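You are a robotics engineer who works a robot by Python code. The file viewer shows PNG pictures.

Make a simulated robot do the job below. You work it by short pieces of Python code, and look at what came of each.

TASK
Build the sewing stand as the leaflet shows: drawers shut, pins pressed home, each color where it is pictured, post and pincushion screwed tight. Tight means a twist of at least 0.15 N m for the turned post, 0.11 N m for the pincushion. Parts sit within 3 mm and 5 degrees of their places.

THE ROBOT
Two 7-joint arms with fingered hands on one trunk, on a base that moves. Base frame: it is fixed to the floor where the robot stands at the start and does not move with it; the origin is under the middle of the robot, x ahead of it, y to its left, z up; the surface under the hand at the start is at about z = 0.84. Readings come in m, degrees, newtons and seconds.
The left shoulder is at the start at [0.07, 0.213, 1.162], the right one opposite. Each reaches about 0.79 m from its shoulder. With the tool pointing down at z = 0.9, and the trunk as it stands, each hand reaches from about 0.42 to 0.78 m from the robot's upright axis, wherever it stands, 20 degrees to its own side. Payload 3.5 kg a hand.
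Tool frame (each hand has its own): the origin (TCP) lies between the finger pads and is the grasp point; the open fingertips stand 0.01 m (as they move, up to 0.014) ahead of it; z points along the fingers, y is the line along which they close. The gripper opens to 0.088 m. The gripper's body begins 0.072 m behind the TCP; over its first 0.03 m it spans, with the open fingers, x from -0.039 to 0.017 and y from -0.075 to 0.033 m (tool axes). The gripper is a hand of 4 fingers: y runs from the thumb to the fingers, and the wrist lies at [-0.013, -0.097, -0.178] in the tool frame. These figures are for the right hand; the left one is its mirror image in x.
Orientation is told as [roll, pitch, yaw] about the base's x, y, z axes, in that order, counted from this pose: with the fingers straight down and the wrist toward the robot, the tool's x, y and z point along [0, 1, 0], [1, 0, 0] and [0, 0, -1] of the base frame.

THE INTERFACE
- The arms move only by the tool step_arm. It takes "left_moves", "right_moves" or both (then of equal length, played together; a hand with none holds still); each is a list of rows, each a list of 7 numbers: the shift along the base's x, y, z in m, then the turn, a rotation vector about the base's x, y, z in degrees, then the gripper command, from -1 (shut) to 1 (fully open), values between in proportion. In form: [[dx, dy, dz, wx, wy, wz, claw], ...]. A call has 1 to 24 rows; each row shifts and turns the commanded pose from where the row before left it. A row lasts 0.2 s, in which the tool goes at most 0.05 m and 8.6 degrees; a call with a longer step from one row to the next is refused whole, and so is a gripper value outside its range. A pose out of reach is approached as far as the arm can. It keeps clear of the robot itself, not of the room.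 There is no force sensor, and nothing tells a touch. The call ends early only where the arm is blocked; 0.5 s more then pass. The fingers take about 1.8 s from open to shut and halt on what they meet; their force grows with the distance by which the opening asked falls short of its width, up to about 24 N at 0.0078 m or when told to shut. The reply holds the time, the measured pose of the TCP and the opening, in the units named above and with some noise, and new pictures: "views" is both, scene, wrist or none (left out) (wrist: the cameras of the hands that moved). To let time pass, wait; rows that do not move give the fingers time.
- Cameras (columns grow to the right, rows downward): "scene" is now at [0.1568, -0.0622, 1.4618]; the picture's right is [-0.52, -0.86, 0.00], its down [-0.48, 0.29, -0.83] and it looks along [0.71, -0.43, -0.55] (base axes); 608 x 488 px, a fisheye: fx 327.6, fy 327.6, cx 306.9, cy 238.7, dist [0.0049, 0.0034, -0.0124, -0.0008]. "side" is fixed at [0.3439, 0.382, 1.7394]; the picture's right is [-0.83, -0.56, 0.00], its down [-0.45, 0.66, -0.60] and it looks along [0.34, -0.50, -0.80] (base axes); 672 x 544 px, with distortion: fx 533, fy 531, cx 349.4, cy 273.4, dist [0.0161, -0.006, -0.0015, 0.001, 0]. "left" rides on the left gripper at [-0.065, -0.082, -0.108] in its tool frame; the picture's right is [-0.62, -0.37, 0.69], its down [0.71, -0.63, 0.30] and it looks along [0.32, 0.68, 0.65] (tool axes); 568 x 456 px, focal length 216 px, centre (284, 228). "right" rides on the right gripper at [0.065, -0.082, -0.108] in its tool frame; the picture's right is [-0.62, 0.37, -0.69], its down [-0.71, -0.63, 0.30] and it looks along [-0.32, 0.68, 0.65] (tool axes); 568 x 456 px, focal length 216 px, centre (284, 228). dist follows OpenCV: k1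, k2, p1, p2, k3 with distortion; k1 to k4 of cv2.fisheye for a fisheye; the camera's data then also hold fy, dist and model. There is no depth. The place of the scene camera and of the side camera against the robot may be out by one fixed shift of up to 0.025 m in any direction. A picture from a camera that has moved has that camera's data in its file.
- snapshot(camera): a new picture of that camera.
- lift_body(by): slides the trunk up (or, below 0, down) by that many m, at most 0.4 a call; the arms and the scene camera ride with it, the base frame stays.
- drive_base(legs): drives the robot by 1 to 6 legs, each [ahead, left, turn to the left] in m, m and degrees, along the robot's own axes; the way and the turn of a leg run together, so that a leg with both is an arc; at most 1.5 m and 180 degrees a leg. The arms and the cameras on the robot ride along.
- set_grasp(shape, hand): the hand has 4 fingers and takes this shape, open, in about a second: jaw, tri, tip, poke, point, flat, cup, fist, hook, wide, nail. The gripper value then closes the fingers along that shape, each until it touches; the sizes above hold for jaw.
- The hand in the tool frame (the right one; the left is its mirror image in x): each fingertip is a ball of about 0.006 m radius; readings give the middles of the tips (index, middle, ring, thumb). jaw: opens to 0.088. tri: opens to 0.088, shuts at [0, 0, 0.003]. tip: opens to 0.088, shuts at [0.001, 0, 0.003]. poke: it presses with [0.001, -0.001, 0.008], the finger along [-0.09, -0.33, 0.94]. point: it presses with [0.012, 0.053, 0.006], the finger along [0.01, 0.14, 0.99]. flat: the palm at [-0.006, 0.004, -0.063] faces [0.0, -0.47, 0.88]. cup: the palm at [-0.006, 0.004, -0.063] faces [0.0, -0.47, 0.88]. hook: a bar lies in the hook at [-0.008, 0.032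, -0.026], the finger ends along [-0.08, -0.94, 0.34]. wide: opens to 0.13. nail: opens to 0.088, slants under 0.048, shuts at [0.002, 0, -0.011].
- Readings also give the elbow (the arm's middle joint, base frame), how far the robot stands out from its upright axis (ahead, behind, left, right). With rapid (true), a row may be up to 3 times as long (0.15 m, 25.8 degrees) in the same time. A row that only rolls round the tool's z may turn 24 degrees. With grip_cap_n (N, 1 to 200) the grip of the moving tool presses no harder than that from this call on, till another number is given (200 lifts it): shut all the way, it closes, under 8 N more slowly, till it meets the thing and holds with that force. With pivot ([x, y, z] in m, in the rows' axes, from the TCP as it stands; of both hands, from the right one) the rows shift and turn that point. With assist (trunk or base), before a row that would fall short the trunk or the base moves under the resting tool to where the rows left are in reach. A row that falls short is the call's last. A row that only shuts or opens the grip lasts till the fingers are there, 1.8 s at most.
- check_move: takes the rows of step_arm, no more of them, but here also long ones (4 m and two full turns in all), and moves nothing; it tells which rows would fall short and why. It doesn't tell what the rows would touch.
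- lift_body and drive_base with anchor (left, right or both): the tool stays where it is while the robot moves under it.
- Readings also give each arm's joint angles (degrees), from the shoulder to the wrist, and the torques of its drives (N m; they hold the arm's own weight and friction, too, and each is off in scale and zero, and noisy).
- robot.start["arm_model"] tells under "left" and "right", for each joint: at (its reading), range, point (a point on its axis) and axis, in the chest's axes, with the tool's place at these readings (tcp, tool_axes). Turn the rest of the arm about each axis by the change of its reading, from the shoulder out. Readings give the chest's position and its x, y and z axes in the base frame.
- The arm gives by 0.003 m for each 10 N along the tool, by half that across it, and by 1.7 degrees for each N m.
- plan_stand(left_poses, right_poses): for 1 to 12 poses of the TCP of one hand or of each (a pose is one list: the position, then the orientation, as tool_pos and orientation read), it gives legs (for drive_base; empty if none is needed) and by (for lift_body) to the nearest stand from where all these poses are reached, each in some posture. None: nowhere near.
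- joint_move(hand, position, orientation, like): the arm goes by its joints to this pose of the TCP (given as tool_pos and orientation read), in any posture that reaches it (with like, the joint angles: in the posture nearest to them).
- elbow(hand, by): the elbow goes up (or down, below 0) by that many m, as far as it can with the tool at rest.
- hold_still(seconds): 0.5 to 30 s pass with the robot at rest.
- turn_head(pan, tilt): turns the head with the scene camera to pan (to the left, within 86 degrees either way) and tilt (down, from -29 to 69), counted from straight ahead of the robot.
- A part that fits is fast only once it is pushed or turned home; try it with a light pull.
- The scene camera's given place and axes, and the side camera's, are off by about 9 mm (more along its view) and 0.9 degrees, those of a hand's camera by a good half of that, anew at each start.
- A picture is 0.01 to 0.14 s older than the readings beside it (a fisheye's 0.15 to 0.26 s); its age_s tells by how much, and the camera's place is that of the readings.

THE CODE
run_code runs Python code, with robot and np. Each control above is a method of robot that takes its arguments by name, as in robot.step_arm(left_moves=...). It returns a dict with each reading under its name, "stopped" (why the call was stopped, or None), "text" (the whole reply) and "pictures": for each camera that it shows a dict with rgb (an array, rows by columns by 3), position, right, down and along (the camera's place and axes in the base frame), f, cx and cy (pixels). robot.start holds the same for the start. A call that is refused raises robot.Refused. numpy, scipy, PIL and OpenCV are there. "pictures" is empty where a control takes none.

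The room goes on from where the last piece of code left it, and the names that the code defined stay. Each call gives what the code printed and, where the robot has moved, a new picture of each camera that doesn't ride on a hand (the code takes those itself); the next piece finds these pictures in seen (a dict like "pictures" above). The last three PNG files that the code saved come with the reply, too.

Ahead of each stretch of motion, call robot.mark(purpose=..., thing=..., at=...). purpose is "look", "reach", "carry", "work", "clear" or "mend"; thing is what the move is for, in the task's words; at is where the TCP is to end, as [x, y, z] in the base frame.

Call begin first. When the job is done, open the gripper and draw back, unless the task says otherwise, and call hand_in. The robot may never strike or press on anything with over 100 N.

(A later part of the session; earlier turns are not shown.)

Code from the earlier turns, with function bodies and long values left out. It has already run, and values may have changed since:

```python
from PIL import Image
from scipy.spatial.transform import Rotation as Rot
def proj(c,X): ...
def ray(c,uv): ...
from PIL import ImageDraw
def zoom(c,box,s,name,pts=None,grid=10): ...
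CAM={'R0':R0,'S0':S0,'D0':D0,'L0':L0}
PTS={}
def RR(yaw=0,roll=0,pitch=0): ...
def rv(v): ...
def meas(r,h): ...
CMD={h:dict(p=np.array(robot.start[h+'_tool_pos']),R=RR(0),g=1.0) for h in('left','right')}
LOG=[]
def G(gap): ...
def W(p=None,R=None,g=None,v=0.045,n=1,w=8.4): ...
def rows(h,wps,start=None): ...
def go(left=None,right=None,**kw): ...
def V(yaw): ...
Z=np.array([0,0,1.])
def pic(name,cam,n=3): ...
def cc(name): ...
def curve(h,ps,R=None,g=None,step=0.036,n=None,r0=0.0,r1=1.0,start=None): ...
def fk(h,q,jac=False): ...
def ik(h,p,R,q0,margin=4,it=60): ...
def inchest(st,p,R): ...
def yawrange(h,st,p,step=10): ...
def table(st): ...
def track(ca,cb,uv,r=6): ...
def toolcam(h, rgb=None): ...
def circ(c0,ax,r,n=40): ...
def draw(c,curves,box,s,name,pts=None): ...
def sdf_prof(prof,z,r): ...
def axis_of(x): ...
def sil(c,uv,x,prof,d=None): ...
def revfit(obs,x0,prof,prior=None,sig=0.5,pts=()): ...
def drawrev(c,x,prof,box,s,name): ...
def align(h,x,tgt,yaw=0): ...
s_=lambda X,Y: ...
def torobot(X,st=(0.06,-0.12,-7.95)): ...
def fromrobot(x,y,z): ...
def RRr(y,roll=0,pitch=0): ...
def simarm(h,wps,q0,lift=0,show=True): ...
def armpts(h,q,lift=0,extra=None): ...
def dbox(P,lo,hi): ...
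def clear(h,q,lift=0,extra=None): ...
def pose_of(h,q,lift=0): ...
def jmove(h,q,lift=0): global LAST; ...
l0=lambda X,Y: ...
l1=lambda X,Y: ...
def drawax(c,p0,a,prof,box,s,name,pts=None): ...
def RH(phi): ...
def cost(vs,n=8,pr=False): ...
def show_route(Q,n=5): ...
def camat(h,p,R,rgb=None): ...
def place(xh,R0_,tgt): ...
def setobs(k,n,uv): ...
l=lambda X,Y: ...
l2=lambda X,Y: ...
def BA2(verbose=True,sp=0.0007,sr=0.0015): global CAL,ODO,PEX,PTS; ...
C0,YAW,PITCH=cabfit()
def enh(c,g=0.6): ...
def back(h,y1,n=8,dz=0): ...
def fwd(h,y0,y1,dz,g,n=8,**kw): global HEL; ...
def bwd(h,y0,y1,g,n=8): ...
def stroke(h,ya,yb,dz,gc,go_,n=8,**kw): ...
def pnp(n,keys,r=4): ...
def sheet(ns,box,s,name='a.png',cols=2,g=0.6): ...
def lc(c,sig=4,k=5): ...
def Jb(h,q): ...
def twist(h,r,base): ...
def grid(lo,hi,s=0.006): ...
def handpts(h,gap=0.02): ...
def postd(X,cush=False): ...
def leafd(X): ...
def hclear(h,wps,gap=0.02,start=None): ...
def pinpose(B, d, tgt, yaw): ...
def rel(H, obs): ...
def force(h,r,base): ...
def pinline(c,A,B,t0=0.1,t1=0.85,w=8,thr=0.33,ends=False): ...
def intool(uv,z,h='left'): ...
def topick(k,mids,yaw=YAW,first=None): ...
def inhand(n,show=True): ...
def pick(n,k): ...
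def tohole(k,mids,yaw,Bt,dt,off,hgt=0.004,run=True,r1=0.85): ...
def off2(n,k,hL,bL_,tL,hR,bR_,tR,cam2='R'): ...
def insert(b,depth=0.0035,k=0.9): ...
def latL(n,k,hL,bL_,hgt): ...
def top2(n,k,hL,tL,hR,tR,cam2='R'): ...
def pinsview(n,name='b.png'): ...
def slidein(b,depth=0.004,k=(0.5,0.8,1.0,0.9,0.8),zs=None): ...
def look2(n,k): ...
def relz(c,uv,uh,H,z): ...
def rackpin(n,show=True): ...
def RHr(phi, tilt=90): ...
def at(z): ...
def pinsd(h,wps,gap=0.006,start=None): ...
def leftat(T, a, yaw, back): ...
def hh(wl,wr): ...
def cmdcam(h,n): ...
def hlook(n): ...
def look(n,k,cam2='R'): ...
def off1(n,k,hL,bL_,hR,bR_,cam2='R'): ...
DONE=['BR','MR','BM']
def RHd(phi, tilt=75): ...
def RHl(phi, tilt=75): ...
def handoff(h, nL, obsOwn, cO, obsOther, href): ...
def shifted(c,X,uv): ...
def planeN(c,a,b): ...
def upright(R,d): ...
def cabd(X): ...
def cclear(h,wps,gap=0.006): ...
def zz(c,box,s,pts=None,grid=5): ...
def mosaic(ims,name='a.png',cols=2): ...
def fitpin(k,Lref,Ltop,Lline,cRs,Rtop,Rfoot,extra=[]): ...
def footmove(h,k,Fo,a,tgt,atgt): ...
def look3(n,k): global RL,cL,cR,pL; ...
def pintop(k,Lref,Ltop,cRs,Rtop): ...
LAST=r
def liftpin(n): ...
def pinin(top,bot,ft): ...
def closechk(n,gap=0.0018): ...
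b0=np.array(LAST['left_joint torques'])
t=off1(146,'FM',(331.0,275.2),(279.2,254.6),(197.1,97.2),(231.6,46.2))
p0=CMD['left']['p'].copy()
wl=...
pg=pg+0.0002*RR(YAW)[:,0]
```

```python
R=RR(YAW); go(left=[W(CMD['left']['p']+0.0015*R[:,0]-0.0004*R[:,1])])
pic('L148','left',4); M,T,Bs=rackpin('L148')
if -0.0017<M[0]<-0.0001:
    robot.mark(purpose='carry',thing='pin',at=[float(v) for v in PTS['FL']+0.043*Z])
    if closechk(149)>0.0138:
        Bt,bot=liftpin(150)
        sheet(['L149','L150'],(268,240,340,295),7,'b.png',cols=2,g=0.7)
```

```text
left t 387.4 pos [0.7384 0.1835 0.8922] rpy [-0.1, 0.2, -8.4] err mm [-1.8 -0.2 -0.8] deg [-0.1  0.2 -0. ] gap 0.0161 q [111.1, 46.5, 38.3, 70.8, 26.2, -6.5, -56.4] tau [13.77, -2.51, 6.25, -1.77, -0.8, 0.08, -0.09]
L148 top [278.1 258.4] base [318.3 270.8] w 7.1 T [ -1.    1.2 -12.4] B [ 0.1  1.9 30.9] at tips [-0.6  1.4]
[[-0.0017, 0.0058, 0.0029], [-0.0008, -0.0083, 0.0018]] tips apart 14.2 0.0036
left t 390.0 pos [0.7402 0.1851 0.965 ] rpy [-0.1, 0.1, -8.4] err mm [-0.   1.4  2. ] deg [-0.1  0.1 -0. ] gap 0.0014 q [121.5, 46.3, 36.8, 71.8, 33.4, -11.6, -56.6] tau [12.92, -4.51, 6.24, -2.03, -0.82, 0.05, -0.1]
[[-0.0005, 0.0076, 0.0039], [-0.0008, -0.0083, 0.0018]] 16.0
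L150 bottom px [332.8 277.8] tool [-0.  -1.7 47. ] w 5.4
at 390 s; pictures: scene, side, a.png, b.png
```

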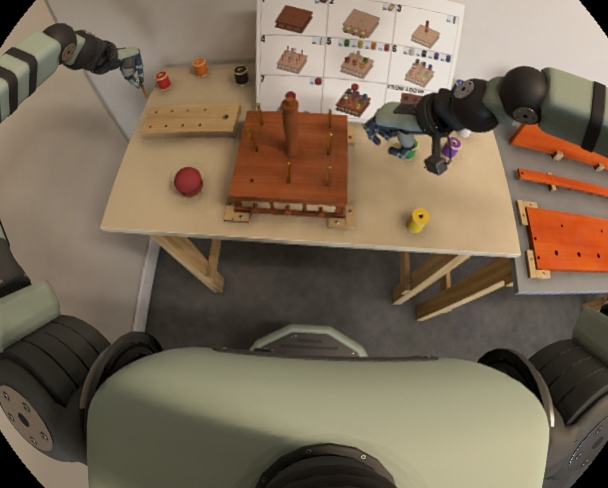

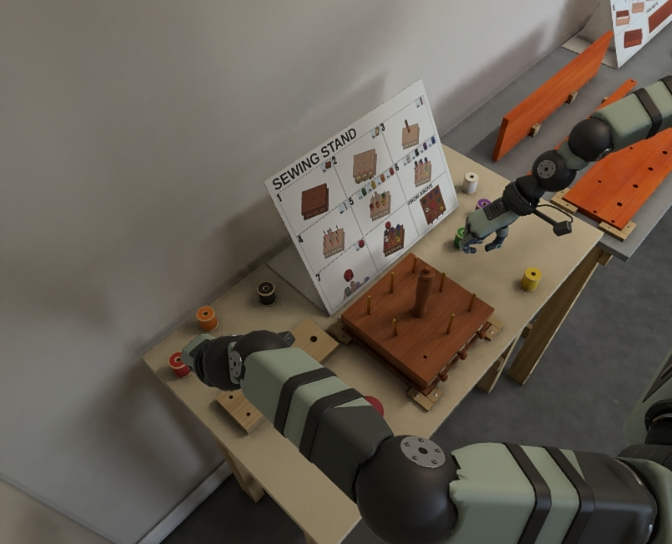

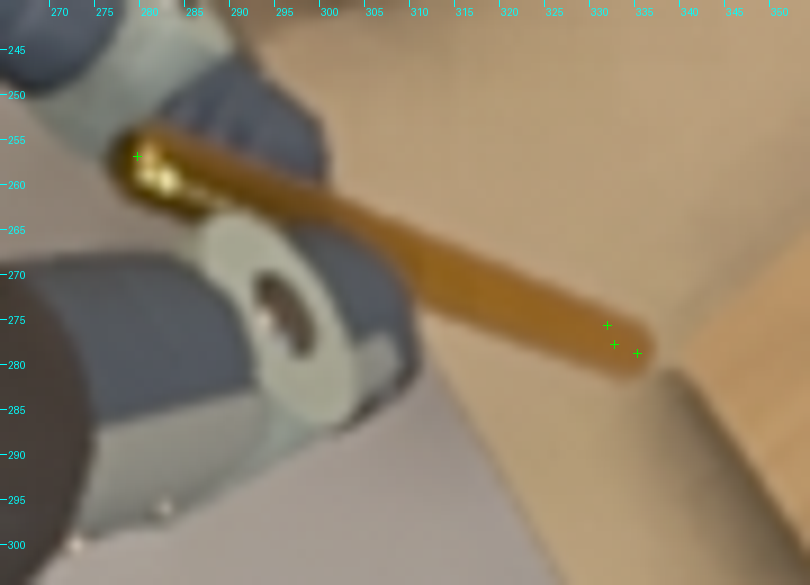

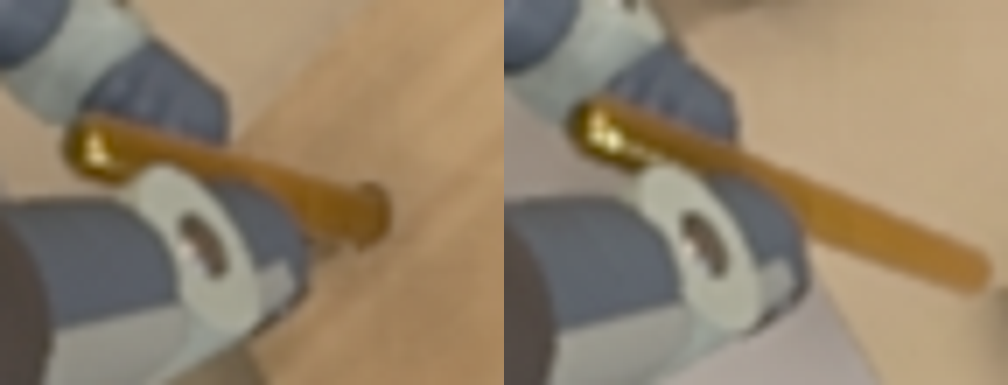

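```python
ft=np.array(LAST['left_fingertips']); ft[0][1]=0.0063
T,B=pinin((281.0,257.6),(334.0,278.2),ft); dt=B-T
wl=tohole('FL',[np.array([0.63,0.11,0.975]),np.array([0.515,-0.005,0.975])],YAW-12,B,dt,np.array([-0.0003,0.0015,0]),hgt=0.0055,run=False)
pinsd('left',wl)
go(left=wl,grip_cap_n=6)
look(151,'FL')
```

```text
T [ -3.1  -0.1 -12.4] B [-1.3 -3.5 45.5] at tips [-2.6 -1.   3. ] tips [-0.6 -1.   2.8]
13 [ 0.4966 -0.0553  0.9512]
post [233 218 198 177 157 143 137 106  80  57  37  37  37] leaflet min 212
pins [198 188 173 158 146 123  92  68  52  43  37  34  33]
left t 393.8 pos [ 0.4965 -0.056   0.9525] rpy [-2.0, -3.3, -20.5] err mm [-0.1 -0.7  1.3] deg [-0.2  0.1 -0.2] gap 0.0021 q [131.7, 34.7, 46.7, 139.4, 47.2, 29.7, -8.4] tau [9.04, -0.62, 5.36, -0.31, -0.27, 0.39, -0.1]
[-0.0006, 0.0065, 0.0031] [-0.0008, -0.0083, 0.0018] hole px [[341.5 280.9]] [[200.7  49.8]]
at 394 s; pictures: scene, side, a.png
```

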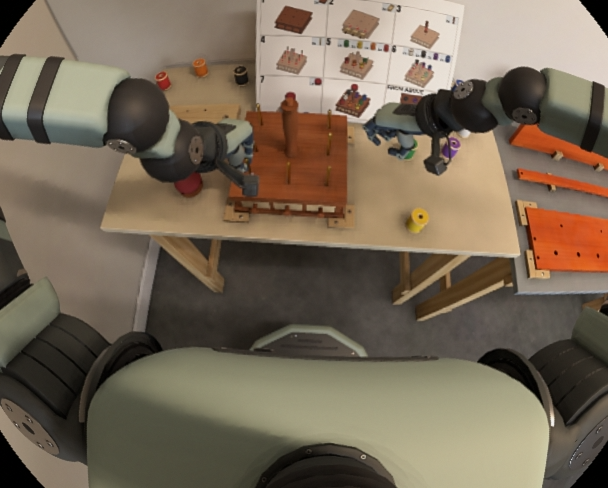

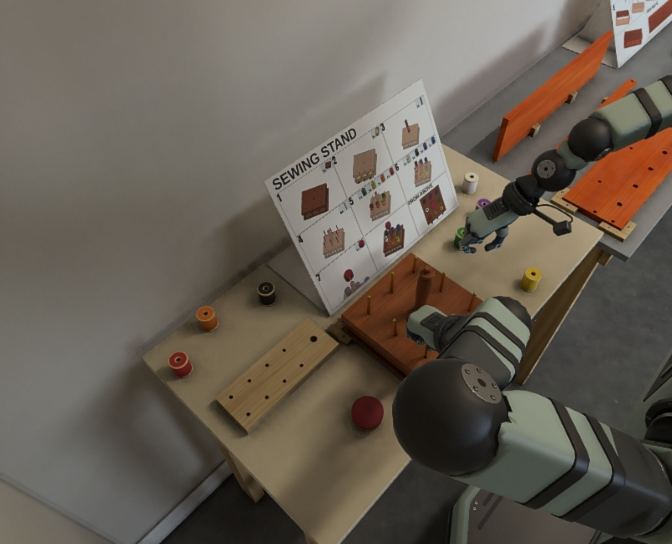

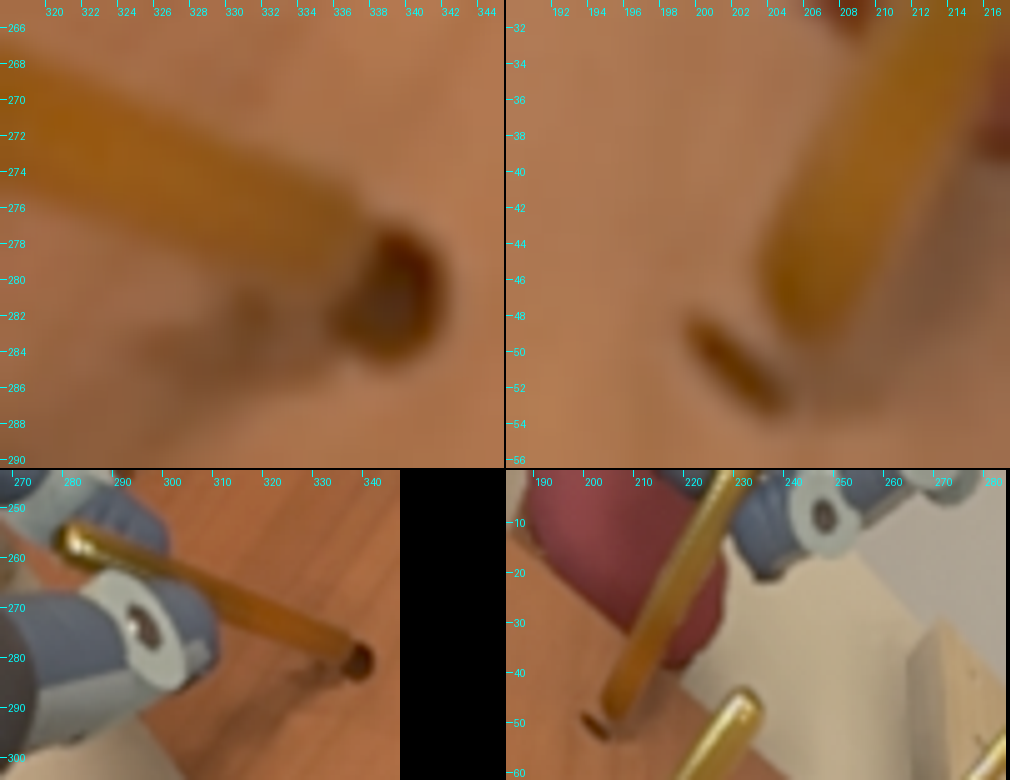

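```python
b=off1(151,'FL',(339.0,280.9),(335.0,277.4),(202.3,50.8),(206.4,46.6))
p1=CMD['left']['p']-b*[1,1,0]-(b[2]-0.0022)*Z
go(left=[W(p1)],grip_cap_n=5); look(152,'FL')
```

```text
bottom [ 0.7 -1.3  6.6] [array([-0.4, -0.2]), array([-0.3, -0. ])]
left t 394.5 pos [ 0.4953 -0.0545  0.9464] rpy [-2.0, -3.3, -20.5] err mm [-0.6 -0.5 -0.4] deg [-0.2  0.1 -0.2] gap 0.0 q [130.8, 35.0, 46.1, 139.7, 46.7, 31.0, -9.0] tau [9.93, -0.79, 5.62, 0.05, -0.23, 0.28, -0.04]
[-0.001, 0.0066, 0.0041] [0.0004, -0.0076, 0.0036] hole px [[336.9 275. ]] [[200.6  49.8]]
at 395 s; pictures: scene, side, a.png
```

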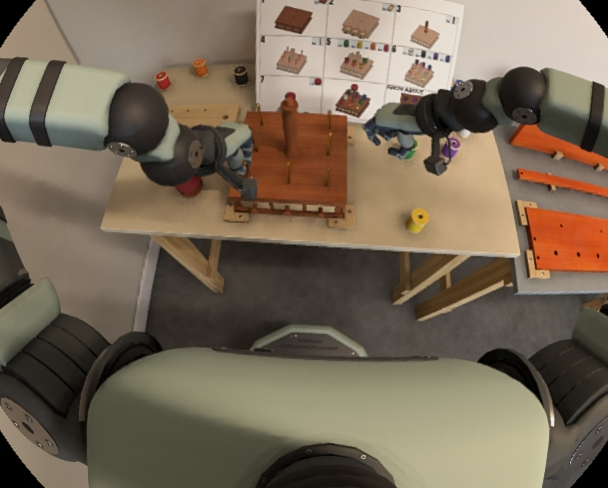

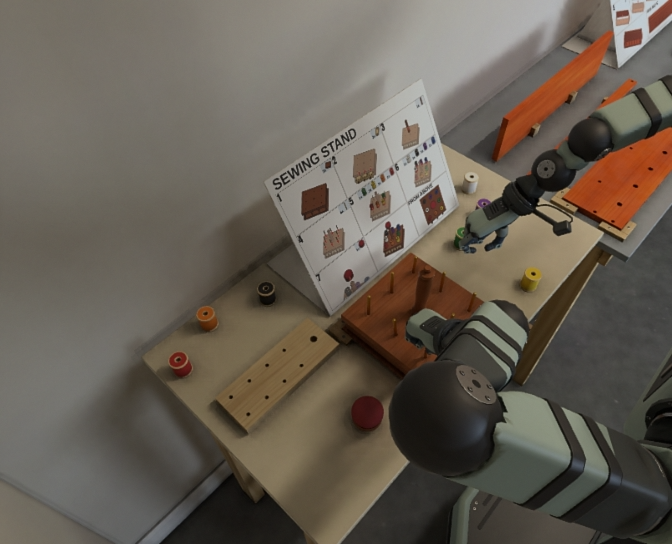

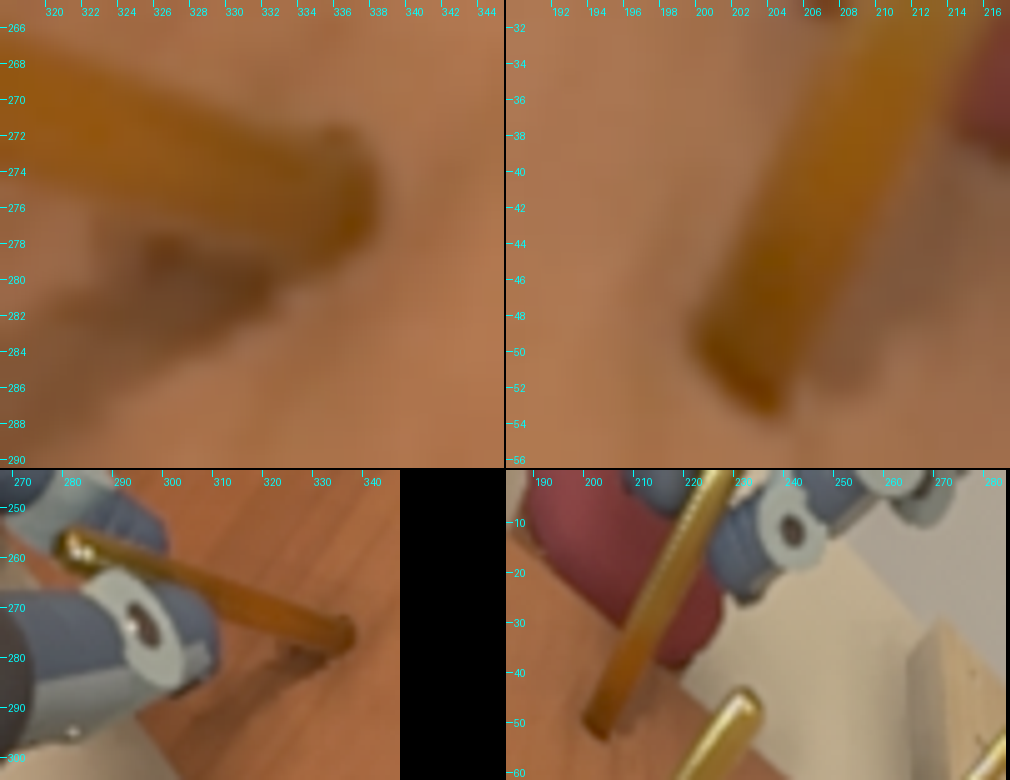

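```python
b=off1(152,'FL',(335.3,275.6),(334.9,275.9),(202.3,50.8),(202.7,50.1)); b0=np.array(LAST['left_joint torques'])
p1=CMD['left']['p'].copy()
go(left=[W(p1-0.002*Z),W(p1-0.0038*Z)],grip_cap_n=5); look(153,'FL'); force('left',LAST,b0)
```

```text
bottom [-0.   0.3  0.6] [array([-0.2, -0.1]), array([-0.2, -0. ])]
left t 395.4 pos [ 0.4945 -0.0545  0.9434] rpy [-2.0, -3.3, -20.5] err mm [-1.4 -0.5  0.4] deg [-0.2  0.1 -0.2] gap 0.0002 q [130.1, 34.5, 46.0, 139.4, 46.5, 31.7, -8.9] tau [9.09, -1.55, 5.25, -0.16, -0.27, 0.44, -0.04]
[-0.002, 0.0048, 0.0033] [-0.0001, -0.0057, 0.0019] hole px [[332.8 277.2]] [[200.7  49.7]]
F [ 2.5 -1.5 -3.7] res [ 0.3  1.2  0.  -0.9 -0.1 -0.7  0.2]
at 395 s; pictures: scene, side, a.png
```

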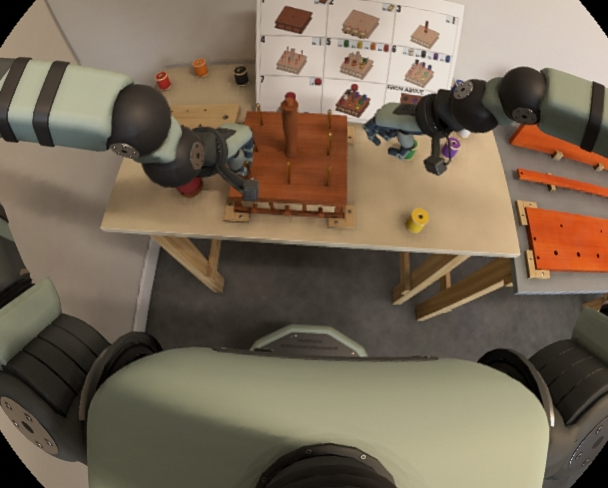

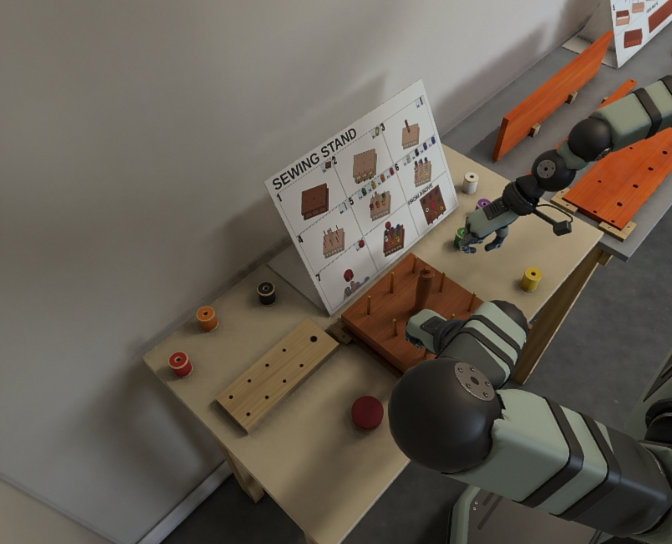

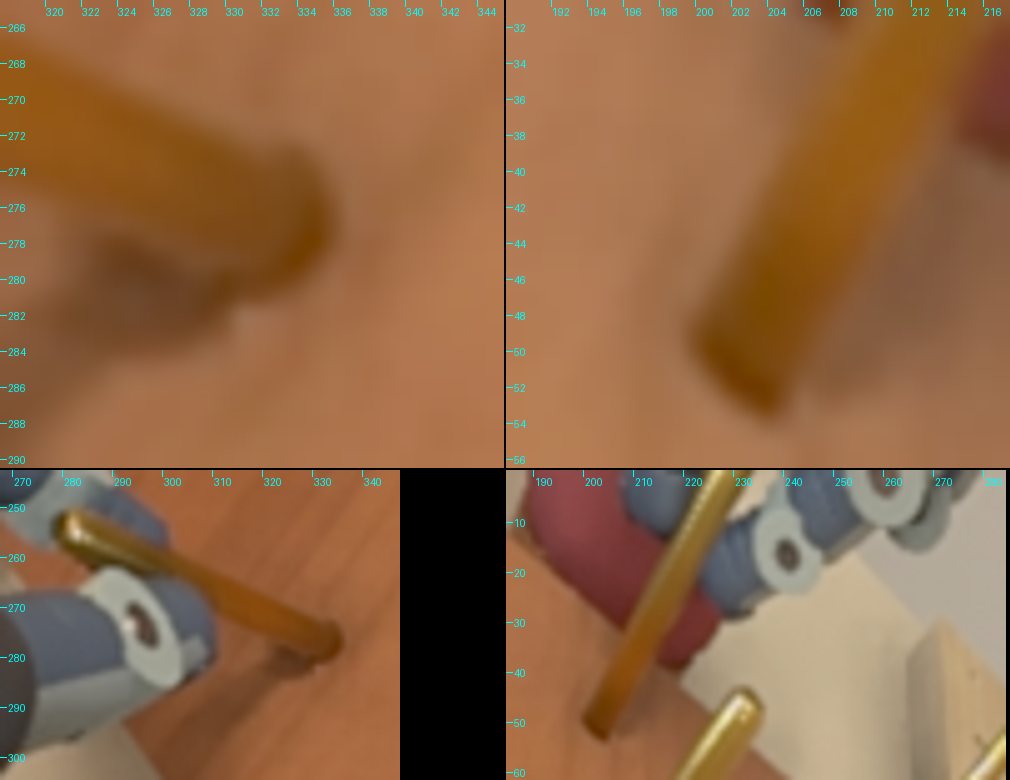

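```python
cL=shifted(cc('L153'),PTS['FL'],(332.7,277.0)); cR=shifted(cc('R153'),PTS['FL'],(202.3,50.8))
nR=planeN(cR,(202.5,50.5),(228.3,1.0)); r=ray(cL,(281.8,254.3)); o=cL['position']; s=-(o-cR['position'])@nR/(r@nR); print('head',np.round((o+s*r-PTS['FL'])*1000,1))
DONE.append('FL')
p0=CMD['left']['p'].copy()
robot.mark(purpose='clear',thing='pin',at=[float(v) for v in p0+0.04*Z])
go(left=[W(g=G(0.019)),W(p0+0.018*Z),W(p0+0.04*Z,RR(YAW-12))])
r=robot.set_grasp(shape='poke',hand='left'); LAST=r; CMD['left']['g']=1.0
print(r['text'])
pic('L154','left',4); pic('R154','right',4); pic('S154','scene',6); pic('D154','side',6)
Image.fromarray(CAM['L154']['rgb']).resize((1136,912),Image.BICUBIC).save('a.png')
Image.fromarray(enh(CAM['R154'],.8)['rgb']).crop((150,0,400,230)).resize((1000,920),Image.BICUBIC).save('b.png')
```

```text
head [-1.2 -1.6 57.2]
left t 396.9 pos [ 0.4956 -0.0543  0.9824] rpy [-0.2, -0.1, -20.1] err mm [-0.3 -0.3 -0.6] deg [-0.2 -0.   0.3] gap 0.0213 q [138.3, 33.0, 48.8, 138.1, 50.3, 18.4, -5.7] tau [8.77, -1.16, 5.4, -1.3, -0.12, 0.32, -0.07]
time: 398.5
left_tool_pos: [0.4952, -0.054, 0.9827]
left_orientation: [-0.2, -0.1, -20.1]
left_finger_gap: 0.0001
left_shape: poke
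left_fingertips: [[-0.0026, 0.0042, 0.0034], [0.0086, -0.0027, -0.0357], [0.0205, -0.0057, -0.0435], [-0.0107, 0.0014, -0.0305]]
left_joint angles: [138.5, 32.9, 48.8, 138.2, 50.4, 18.5, -5.4]
left_joint torques: [9.24, -0.89, 5.53, -1.06, -0.1, 0.27, -0.1]
left_elbow: [0.364, 0.1916, 1.3444]
right_tool_pos: [0.5134, -0.2902, 0.9437]
right_orientation: [-0.3, -0.2, 45.1]
right_finger_gap: 0.0169
right_shape: nail
right_fingertips: [[0.0013, 0.0137, -0.0096], [-0.0076, -0.003, -0.0403], [-0.0211, -0.006, -0.0469], [0.002, -0.0148, -0.0105]]
right_joint angles: [121.9, 41.5, 49.6, 117.0, 28.4, 0.0, -69.0]
right_joint torques: [11.48, -2.51, 5.32, -1.85, -0.95, 0.04, 0.03]
right_elbow: [0.2827, -0.55, 1.2698]
trunk travel left (down, up): [-0.724, 0.116]
robot x, y, heading: [0.06, -0.12, -7.9]
stands out: [0.52, 0.265, 0.429, 0.467]
chest position: [0.063, -0.123, 1.161]
chest axes: [[0.9904, -0.1383, -0.0029], [0.1383, 0.9904, 0.0002], [0.0029, -0.0006, 1.0]]
head pan, tilt: [5.0, 68.8]
at 399 s; pictures: scene, side, a.png, b.png
```

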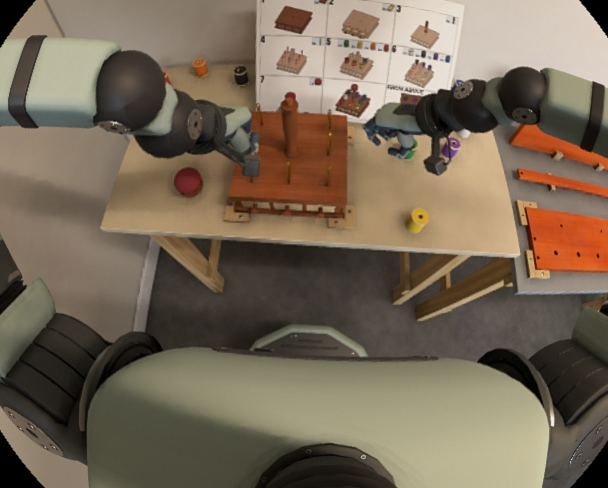

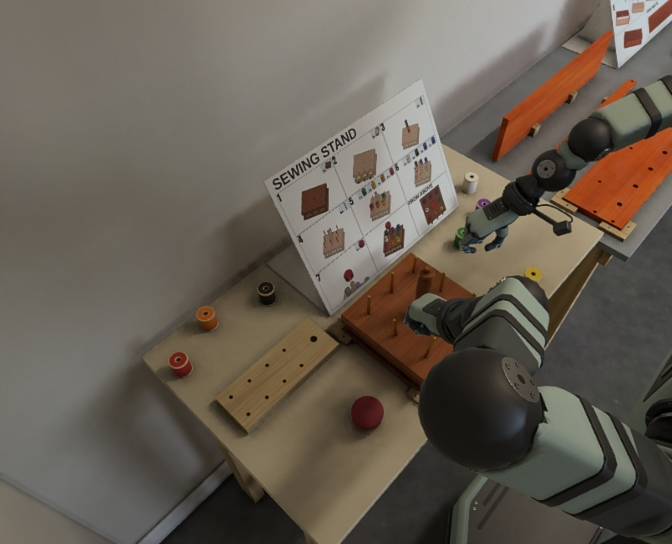

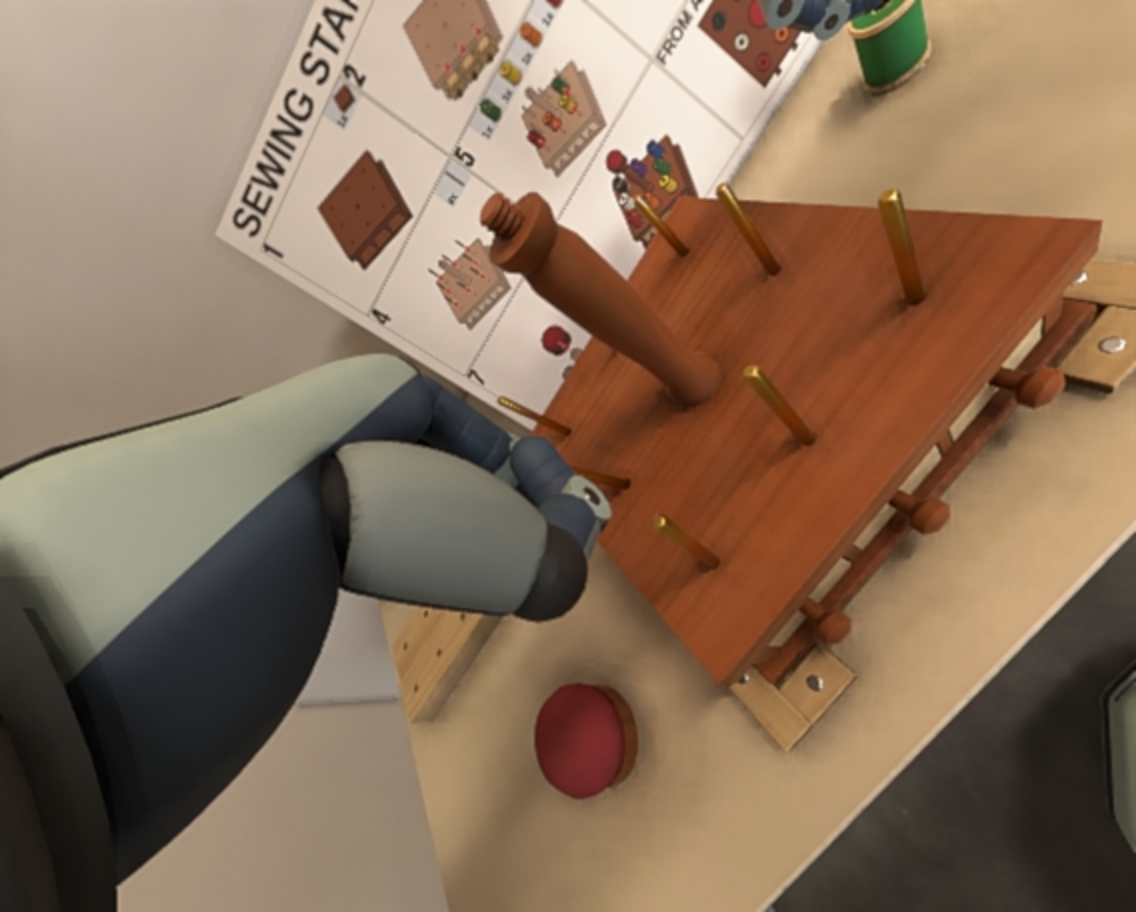

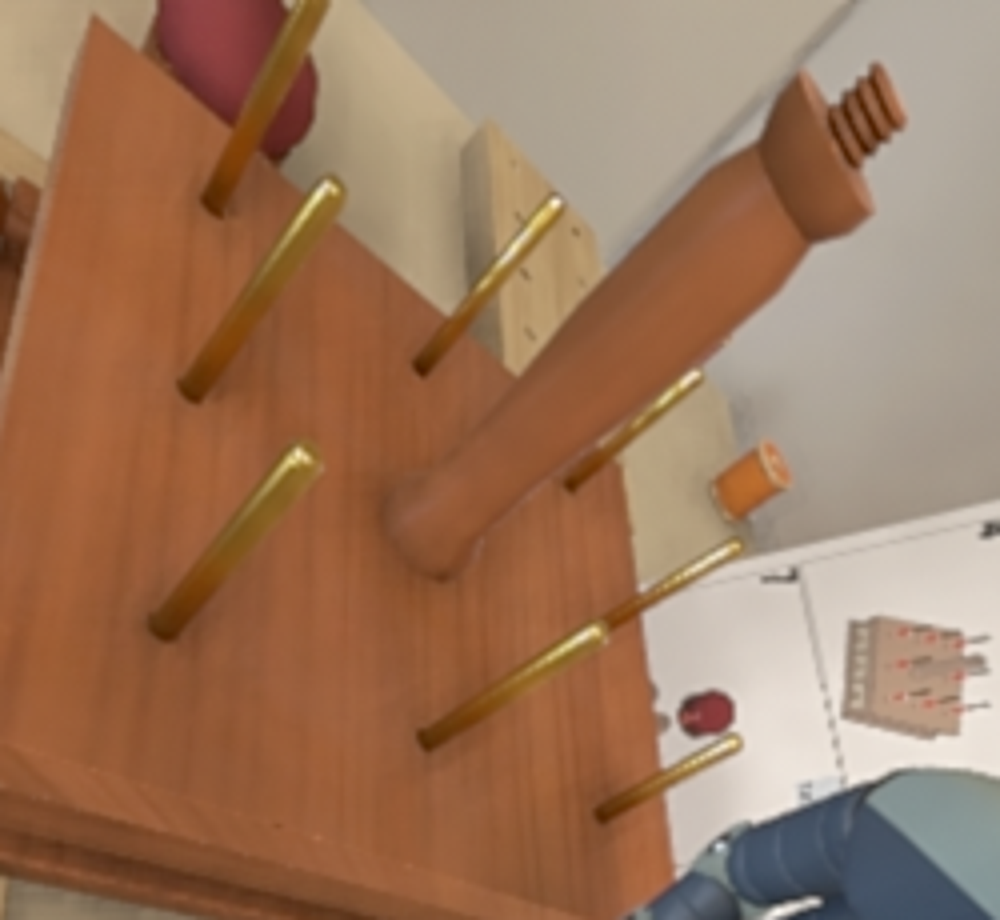

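```python
KS=['FL','FM','FR','ML','MR','BL','BM','BR']
def pinsheet(n,ks,name,s=7,h=0.055,pad=9,g=0.7):
    c=cc(n); ims=[]
    for k in ks:
        u=proj(c,[PTS[k],PTS[k]+h*Z]); m=u.mean(0).astype(int); w=35
        box=(max(0,m[0]-w),max(0,m[1]-w),max(0,m[0]-w)+2*w,max(0,m[1]-w)+2*w)
        im=zz(enh(c,g),box,s,u,grid=10); ImageDraw.Draw(im).text((im.width-30,im.height-15),k,fill=(255,255,0)); ims.append(im)
    mosaic(ims,name,3)
pinsheet('L154',['FL','FM','FR','MR','BL','BR'],'a.png',6)
pinsheet('R154',['FM','FR','ML','MR','BL','BM'],'b.png',6)
cS=cc('S154'); zoom(enh(cS,.7),(240,95,345,195),10,'c.png',proj(cS,[PTS[k] for k in KS]+[PTS[k]+0.055*Z for k in KS]),grid=5)
```

```text
at 399 s; pictures: a.png, b.png, c.png
```

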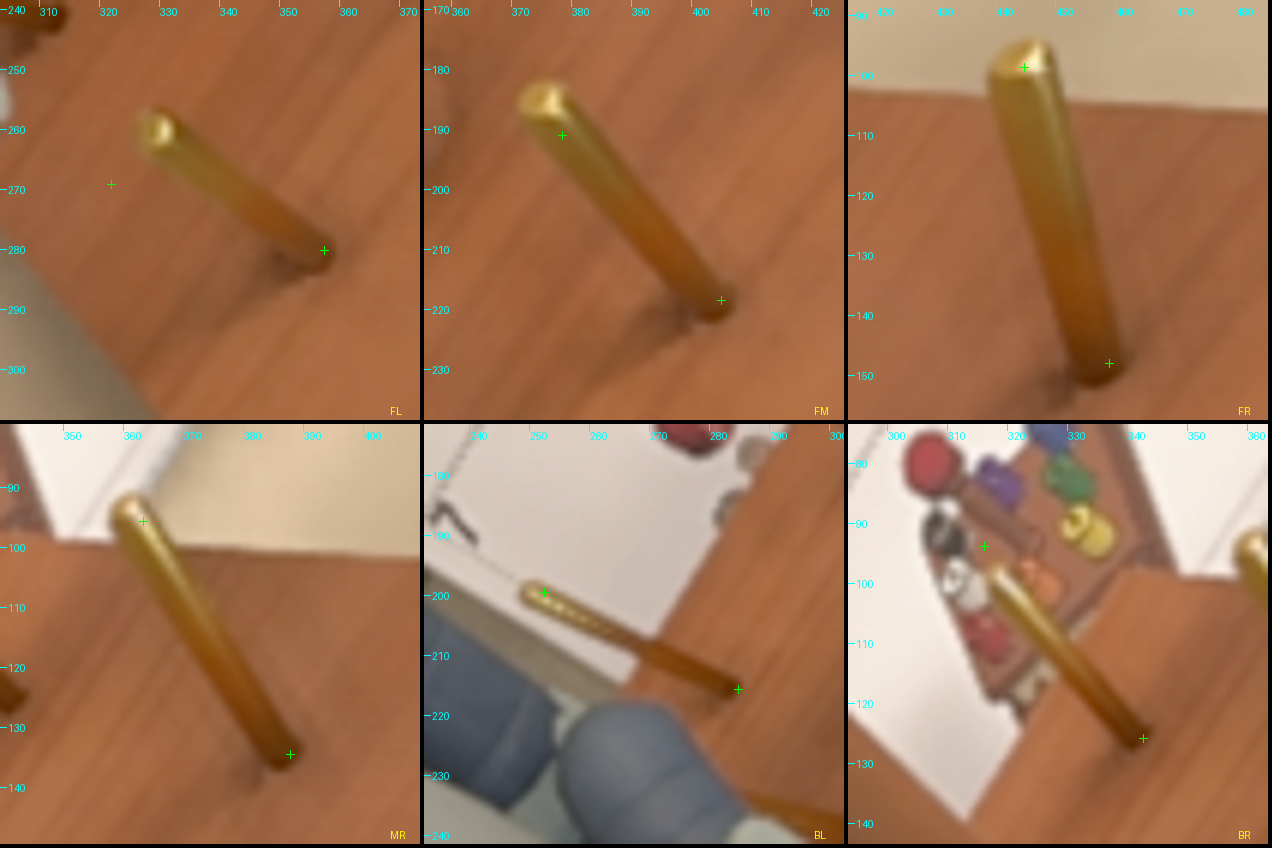

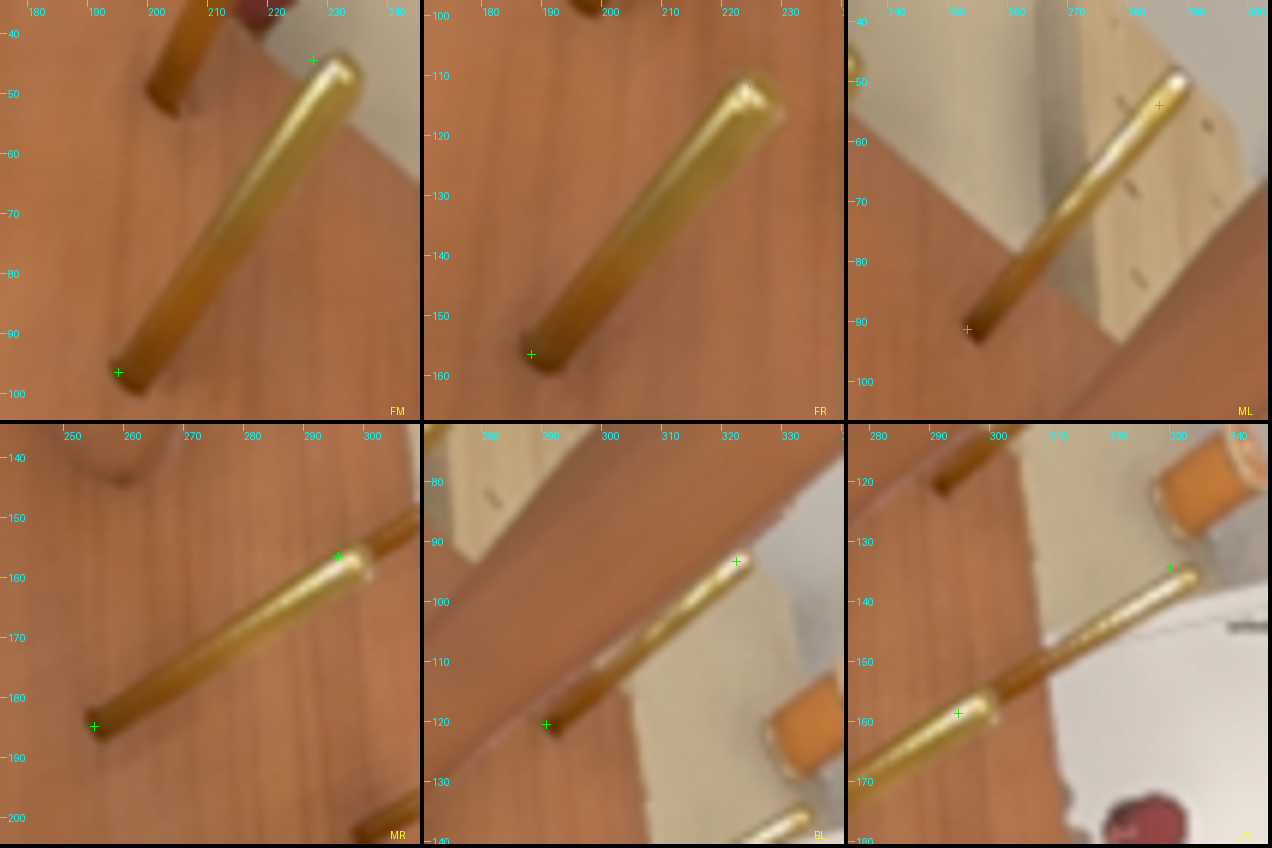

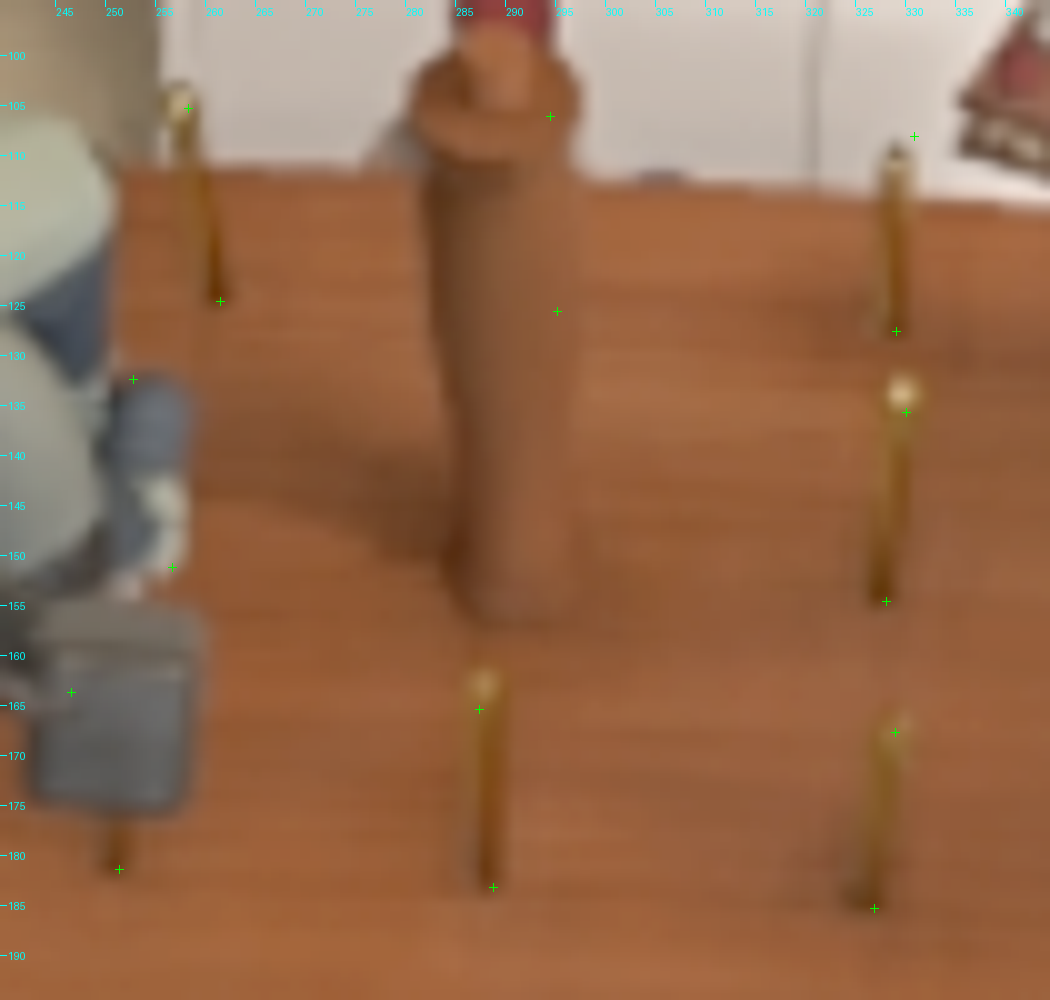

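```python
cL,cR,cS,cD=cc('L154'),cc('R154'),cc('S154'),cc('D154')
def pS(k): return proj(cS,PTS[k])[0]+[-0.5,-0.7]
obs={'FM':[(cL,(375.3,185.6),(403.3,218.9)),(cR,(231.9,46.6),(197.1,97.2)),(cS,(287.9,162.9),pS('FM'))],
'FR':[(cL,(442.8,98.8),(455.8,148.6)),(cR,(224.6,114.2),(190.4,156.3)),(cS,(329.1,167.0),pS('FR'))],
'MR':[(cL,(361.4,94.4),(386.6,134.4)),(cR,(297.8,158.3),(256.8,184.6)),(cS,(329.7,133.7),pS('MR'))],
'BL':[(cL,(250.7,199.8),(283.8,215.5)),(cR,(322.9,93.7),(291.8,121.1)),(cS,(257.5,104.5),pS('BL'))],
'BR':[(cL,(318.3,98.9),(341.4,125.8)),(cR,(332.6,184.8),(300.6,203.0)),(cS,(329.1,110.4),pS('BR'))]}
HEAD={}
for k,o in obs.items():
    HEAD[k],e=rel(PTS[k],o); print(k,np.round(HEAD[k]*1000,1),e)
def onsphere(c,uv,uh,H,L):
    r=ray(c,np.array(uv)-np.array(uh)+proj(c,H)[0]); o=c['position']-H; b=r@o; s=-b-np.sqrt(b*b-o@o+L*L); return o+s*r
HEAD['FL']=onsphere(cL,(329.7,260.6),(355.9,280.8),PTS['FL'],0.056); print('FL',np.round(HEAD['FL']*1000,1))
print('BM',np.round(onsphere(cR,(332.8,136.3),proj(cR,PTS['BM'])[0]+[1.2,0.3],PTS['BM'],0.056)*1000,1))
print('ML',np.round(onsphere(cR,(287.8,51.0),(254.6,91.7),PTS['ML'],0.056)*1000,1))
u=proj(cD,PTS['ML'])[0].astype(int); zoom(enh(cD,.7),(360,260,445,365),9,'a.png',proj(cD,[PTS[k] for k in KS]+[PTS[k]+0.056*Z for k in KS]+[PTS['FL']+HEAD['FL']]),grid=5)
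```

```text
FM [ 1.4 -2.3 57. ] [array([0.1, 0.9]), array([ 1.2, -0.1]), array([0.3, 0.3])]
FR [ 0.1 -1.2 53.6] [array([0.1, 0.3]), array([ 1.4, -0.1]), array([0.1, 0.5])]
MR [ 1.9 -0.9 54.6] [array([-0.6,  0.7]), array([ 1.1, -0.2]), array([0.3, 0.6])]
BL [ 0.5  0.8 54.7] [array([0.4, 0.2]), array([ 0.5, -0.1]), array([-0.1,  0.1])]
BR [-1.1  1.7 47.9] [array([0.4, 0.9]), array([ 1. , -0.3]), array([0.3, 0.1])]
FL [-3.3 -9.2 55.1]
BM [ 0.5 -2.5 55.9]
ML [ 3.2  7.1 55.5]
at 399 s; pictures: a.png
```

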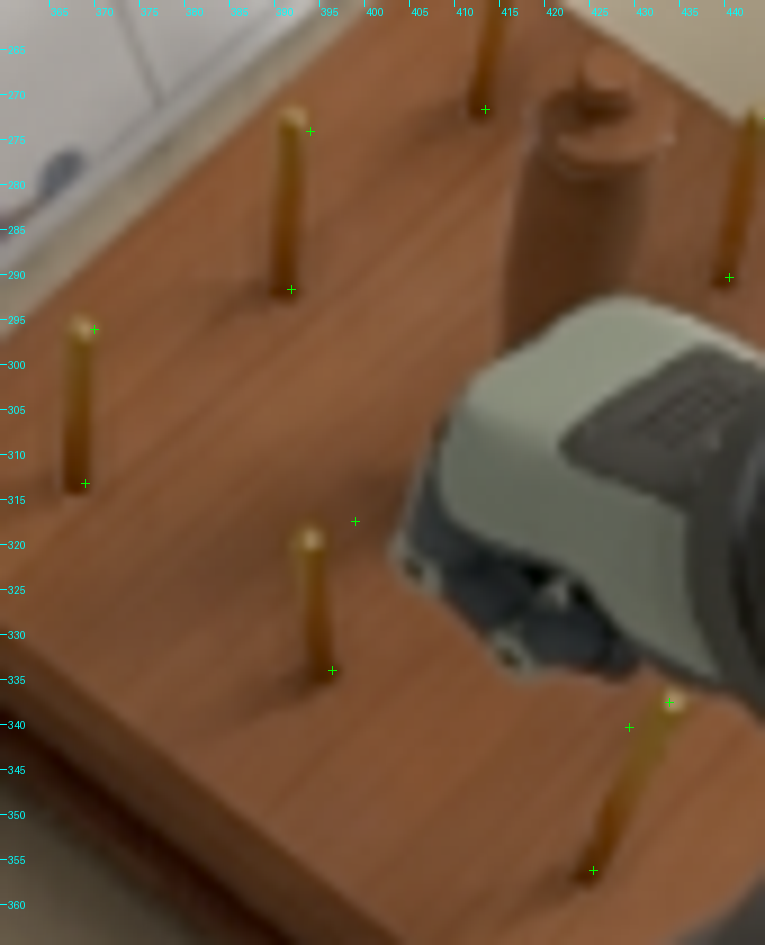

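```python
obs2={'FL':[(cL,(329.7,260.6),(355.9,280.8)),(cD,(434.3,337.3),(424.6,356.5))],'ML':[(cR,(287.8,51.0),(254.6,91.7)),(cD,(394.0,319.4),(395.6,334.2))],
'BM':[(cR,(332.8,136.3),proj(cR,PTS['BM'])[0]+[1.2,0.3]),(cD,(392.3,272.6),(391.2,291.9))]}
for k,o in obs2.items():
    HEAD[k],e=rel(PTS[k],o); print(k,np.round(HEAD[k]*1000,1),e)
print(robot.start['text'][-1500:] if 'text' in robot.start else '')
for r,_ in LOG[-2:]: print(r['left_fingertips'])
print(LAST['left_fingertips'])
```

```text
FL [-5.2 -9.6 58.1] [array([-0. , -0.1]), array([0. , 0.1])]
ML [ 3.6  7.  55.6] [array([0.4, 0.2]), array([0.1, 0.2])]
BM [ 2.9 -1.7 55.7] [array([0.8, 0.3]), array([0.1, 0.5])]
time: 0.0
left_tool_pos: [0.5364, 0.1655, 1.1513]
left_orientation: [0.0, 0.1, 0.0]
left_finger_gap: 0.0878
left_shape: jaw
left_fingertips: [[-0.0046, 0.0499, 0.0015], [0.0094, 0.0503, 0.0034], [0.0228, 0.0501, 0.0], [-0.001, -0.0502, 0.0009]]
left_joint angles: [153.1, 25.1, 44.6, 101.1, 52.9, -16.9, -17.9]
left_joint torques: [10.18, -0.93, 5.2, -3.09, -0.32, 0.3, -0.05]
left_elbow: [0.2133, 0.3167, 1.397]
right_tool_pos: [0.4673, -0.31, 1.1444]
right_orientation: [0.0, 0.0, 0.0]
right_finger_gap: 0.0878
right_shape: jaw
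right_fingertips: [[0.0051, 0.0491, 0.0015], [-0.0081, 0.0501, 0.0026], [-0.0227, 0.0498, -0.0002], [0.0001, -0.0505, 0.0006]]
right_joint angles: [163.3, -15.0, -45.6, 115.7, -46.1, -18.4, -4.0]
right_joint torques: [8.09, -1.27, -2.06, -4.45, -0.18, 0.34, 0.03]
right_elbow: [0.1761, -0.1561, 1.4326]
trunk travel left (down, up): [-0.725, 0.115]
robot x, y, heading: [0.0039, -0.0004, -0.3]
stands out: [0.601, 0.265, 0.394, 0.361]
chest position: [0.0023, -0.0002, 1.1612]
chest axes: [[1.0, 0.0, -0.0027], [0.0, 1.0, -0.0001], [0.0027, 0.0001, 1.0]]
head pan, tilt: [-31.2, 33.6]
[[-0.002, 0.0048, 0.0033], [0.0072, -0.0024, -0.0424], [0.021, -0.0048, -0.0488], [-0.0001, -0.0057, 0.0019]]
[[-0.0012, 0.0147, 0.0025], [0.0068, -0.0031, -0.0387], [0.0208, -0.0057, -0.0464], [-0.0001, -0.0153, 0.0021]]
[[-0.0026, 0.0042, 0.0034], [0.0086, -0.0027, -0.0357], [0.0205, -0.0057, -0.0435], [-0.0107, 0.0014, -0.0305]]
at 399 s; pictures: none, as the robot has not moved
```

```python
for i,(r,c) in enumerate(LOG):
    for h in ('left','right'):
        p,R=meas(r,h); e=(p-c[h]['p'])*1000
        if e[2]>3.8 and c[h]['R'][2,2]<-0.9:
            a=np.degrees(Rot.from_matrix(R@c[h]['R'].T).as_rotvec())
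            print(i,h,r['time'],'err tool',np.round(c[h]['R'].T@e,1),'rot tool',np.round(c[h]['R'].T@a,1),r[h+'_shape'],r[h+'_fingertips'][0])
```

```text
76 left 234.6 err tool [ 0.5  1.6 -5.6] rot tool [-0.  -0.  -0.1] tip [-0.0018, 0.0007, 0.0034]
77 left 235.7 err tool [ 1.5  2.2 -4.6] rot tool [-0.1 -0.2 -0.2] tip [-0.0037, -0.008, -0.0012]
125 left 345.7 err tool [ 0.6  1.7 -4.1] rot tool [ 0.1  0.1 -0.2] tip [-0.0011, 0.0054, 0.0032]
at 399 s; pictures: none, as the robot has not moved
```

```python
BALL={'left':np.array([-0.002,0.003,0.003]),'right':np.array([0.002,0.003,0.003])}
def RP(h,yaw,lean=10):
    R=RR(yaw); t=rv(R[:,0]*lean)@R
    return t if t[:,2]@R[:,1]>0 else rv(-R[:,0]*lean)@R
def over_pin(h,k,R,dz,off=np.zeros(3),head=None):
    hd=HEAD[k] if head is None else head
    return PTS[k]+hd+(0.009+dz)*Z-R@BALL[h]+off
Rp=RP('left',-28,10); OFFL=np.array([-0.0008,0.0012,-0.001])
ph=over_pin('left','FM',Rp,0.005,OFFL)
wl=curve('left',[(CMD['left']['p']+ph)/2+[-0.002,0,0.008],ph],Rp,step=0.03)
hclear('left',wl,0.0); print(robot.check_move(left_moves=rows('left',wl+[W(ph-0.03*Z)]))['text'])
robot.mark(purpose='reach',thing='pin',at=[float(v) for v in ph-0.005*Z])
go(left=wl,grip_cap_n=200)
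def plook(n,k,h='left',s=11,other=None):
    global cO,cH
    o=other or ('right' if h=='left' else 'left'); a,b=h[0].upper()+str(n),o[0].upper()+str(n)
    pic(a,h,4); pic(b,o,4); cH=cmdcam(h,a); cO=cc(b); p,R=CMD[h]['p'],CMD[h]['R']; ims=[]
    for c,w in ((cH,40),(cO,44)):
        u=proj(c,[PTS[k],PTS[k]+HEAD[k],p+R@BALL[h]]); m=((u[0]+u[2])/2).astype(int); x0,y0=max(0,m[0]-w),max(0,m[1]-w)
        ims.append(zz(enh(c,.7),(x0,y0,x0+2*w,y0+2*w),600/(2*w),u,grid=5)); print(np.round(u,1).tolist())
    mosaic(ims,'a.png'); print(LAST[h+'_fingertips'][0])
plook(155,'FM')
```

```text
post [24 18 13] leaflet min 227
every row is in reach
left fingertips at the last pose, as now bent (base frame): [[0.487, -0.126, 0.94], [0.479, -0.111, 0.977], [0.482, -0.097, 0.986], [0.474, -0.129, 0.974]]
left t 399.6 pos [ 0.4833 -0.1231  0.9724] rpy [0.2, -10.1, -27.9] err mm [-0.5 -1.2 -0.2] deg [ 0.1 -0.2  0.1] gap 0.0001 q [132.2, 20.4, 53.0, 140.2, 49.5, 35.4, 1.3] tau [9.95, 0.24, 5.11, -0.54, 0.03, 0.43, -0.07]
[[355.0, 289.7], [307.8, 264.9], [294.1, 260.7]]
[[195.1, 96.1], [231.1, 45.2], [240.1, 27.1]]
[-0.0021, -0.0009, 0.0017]
at 400 s; pictures: scene, side, a.png
```

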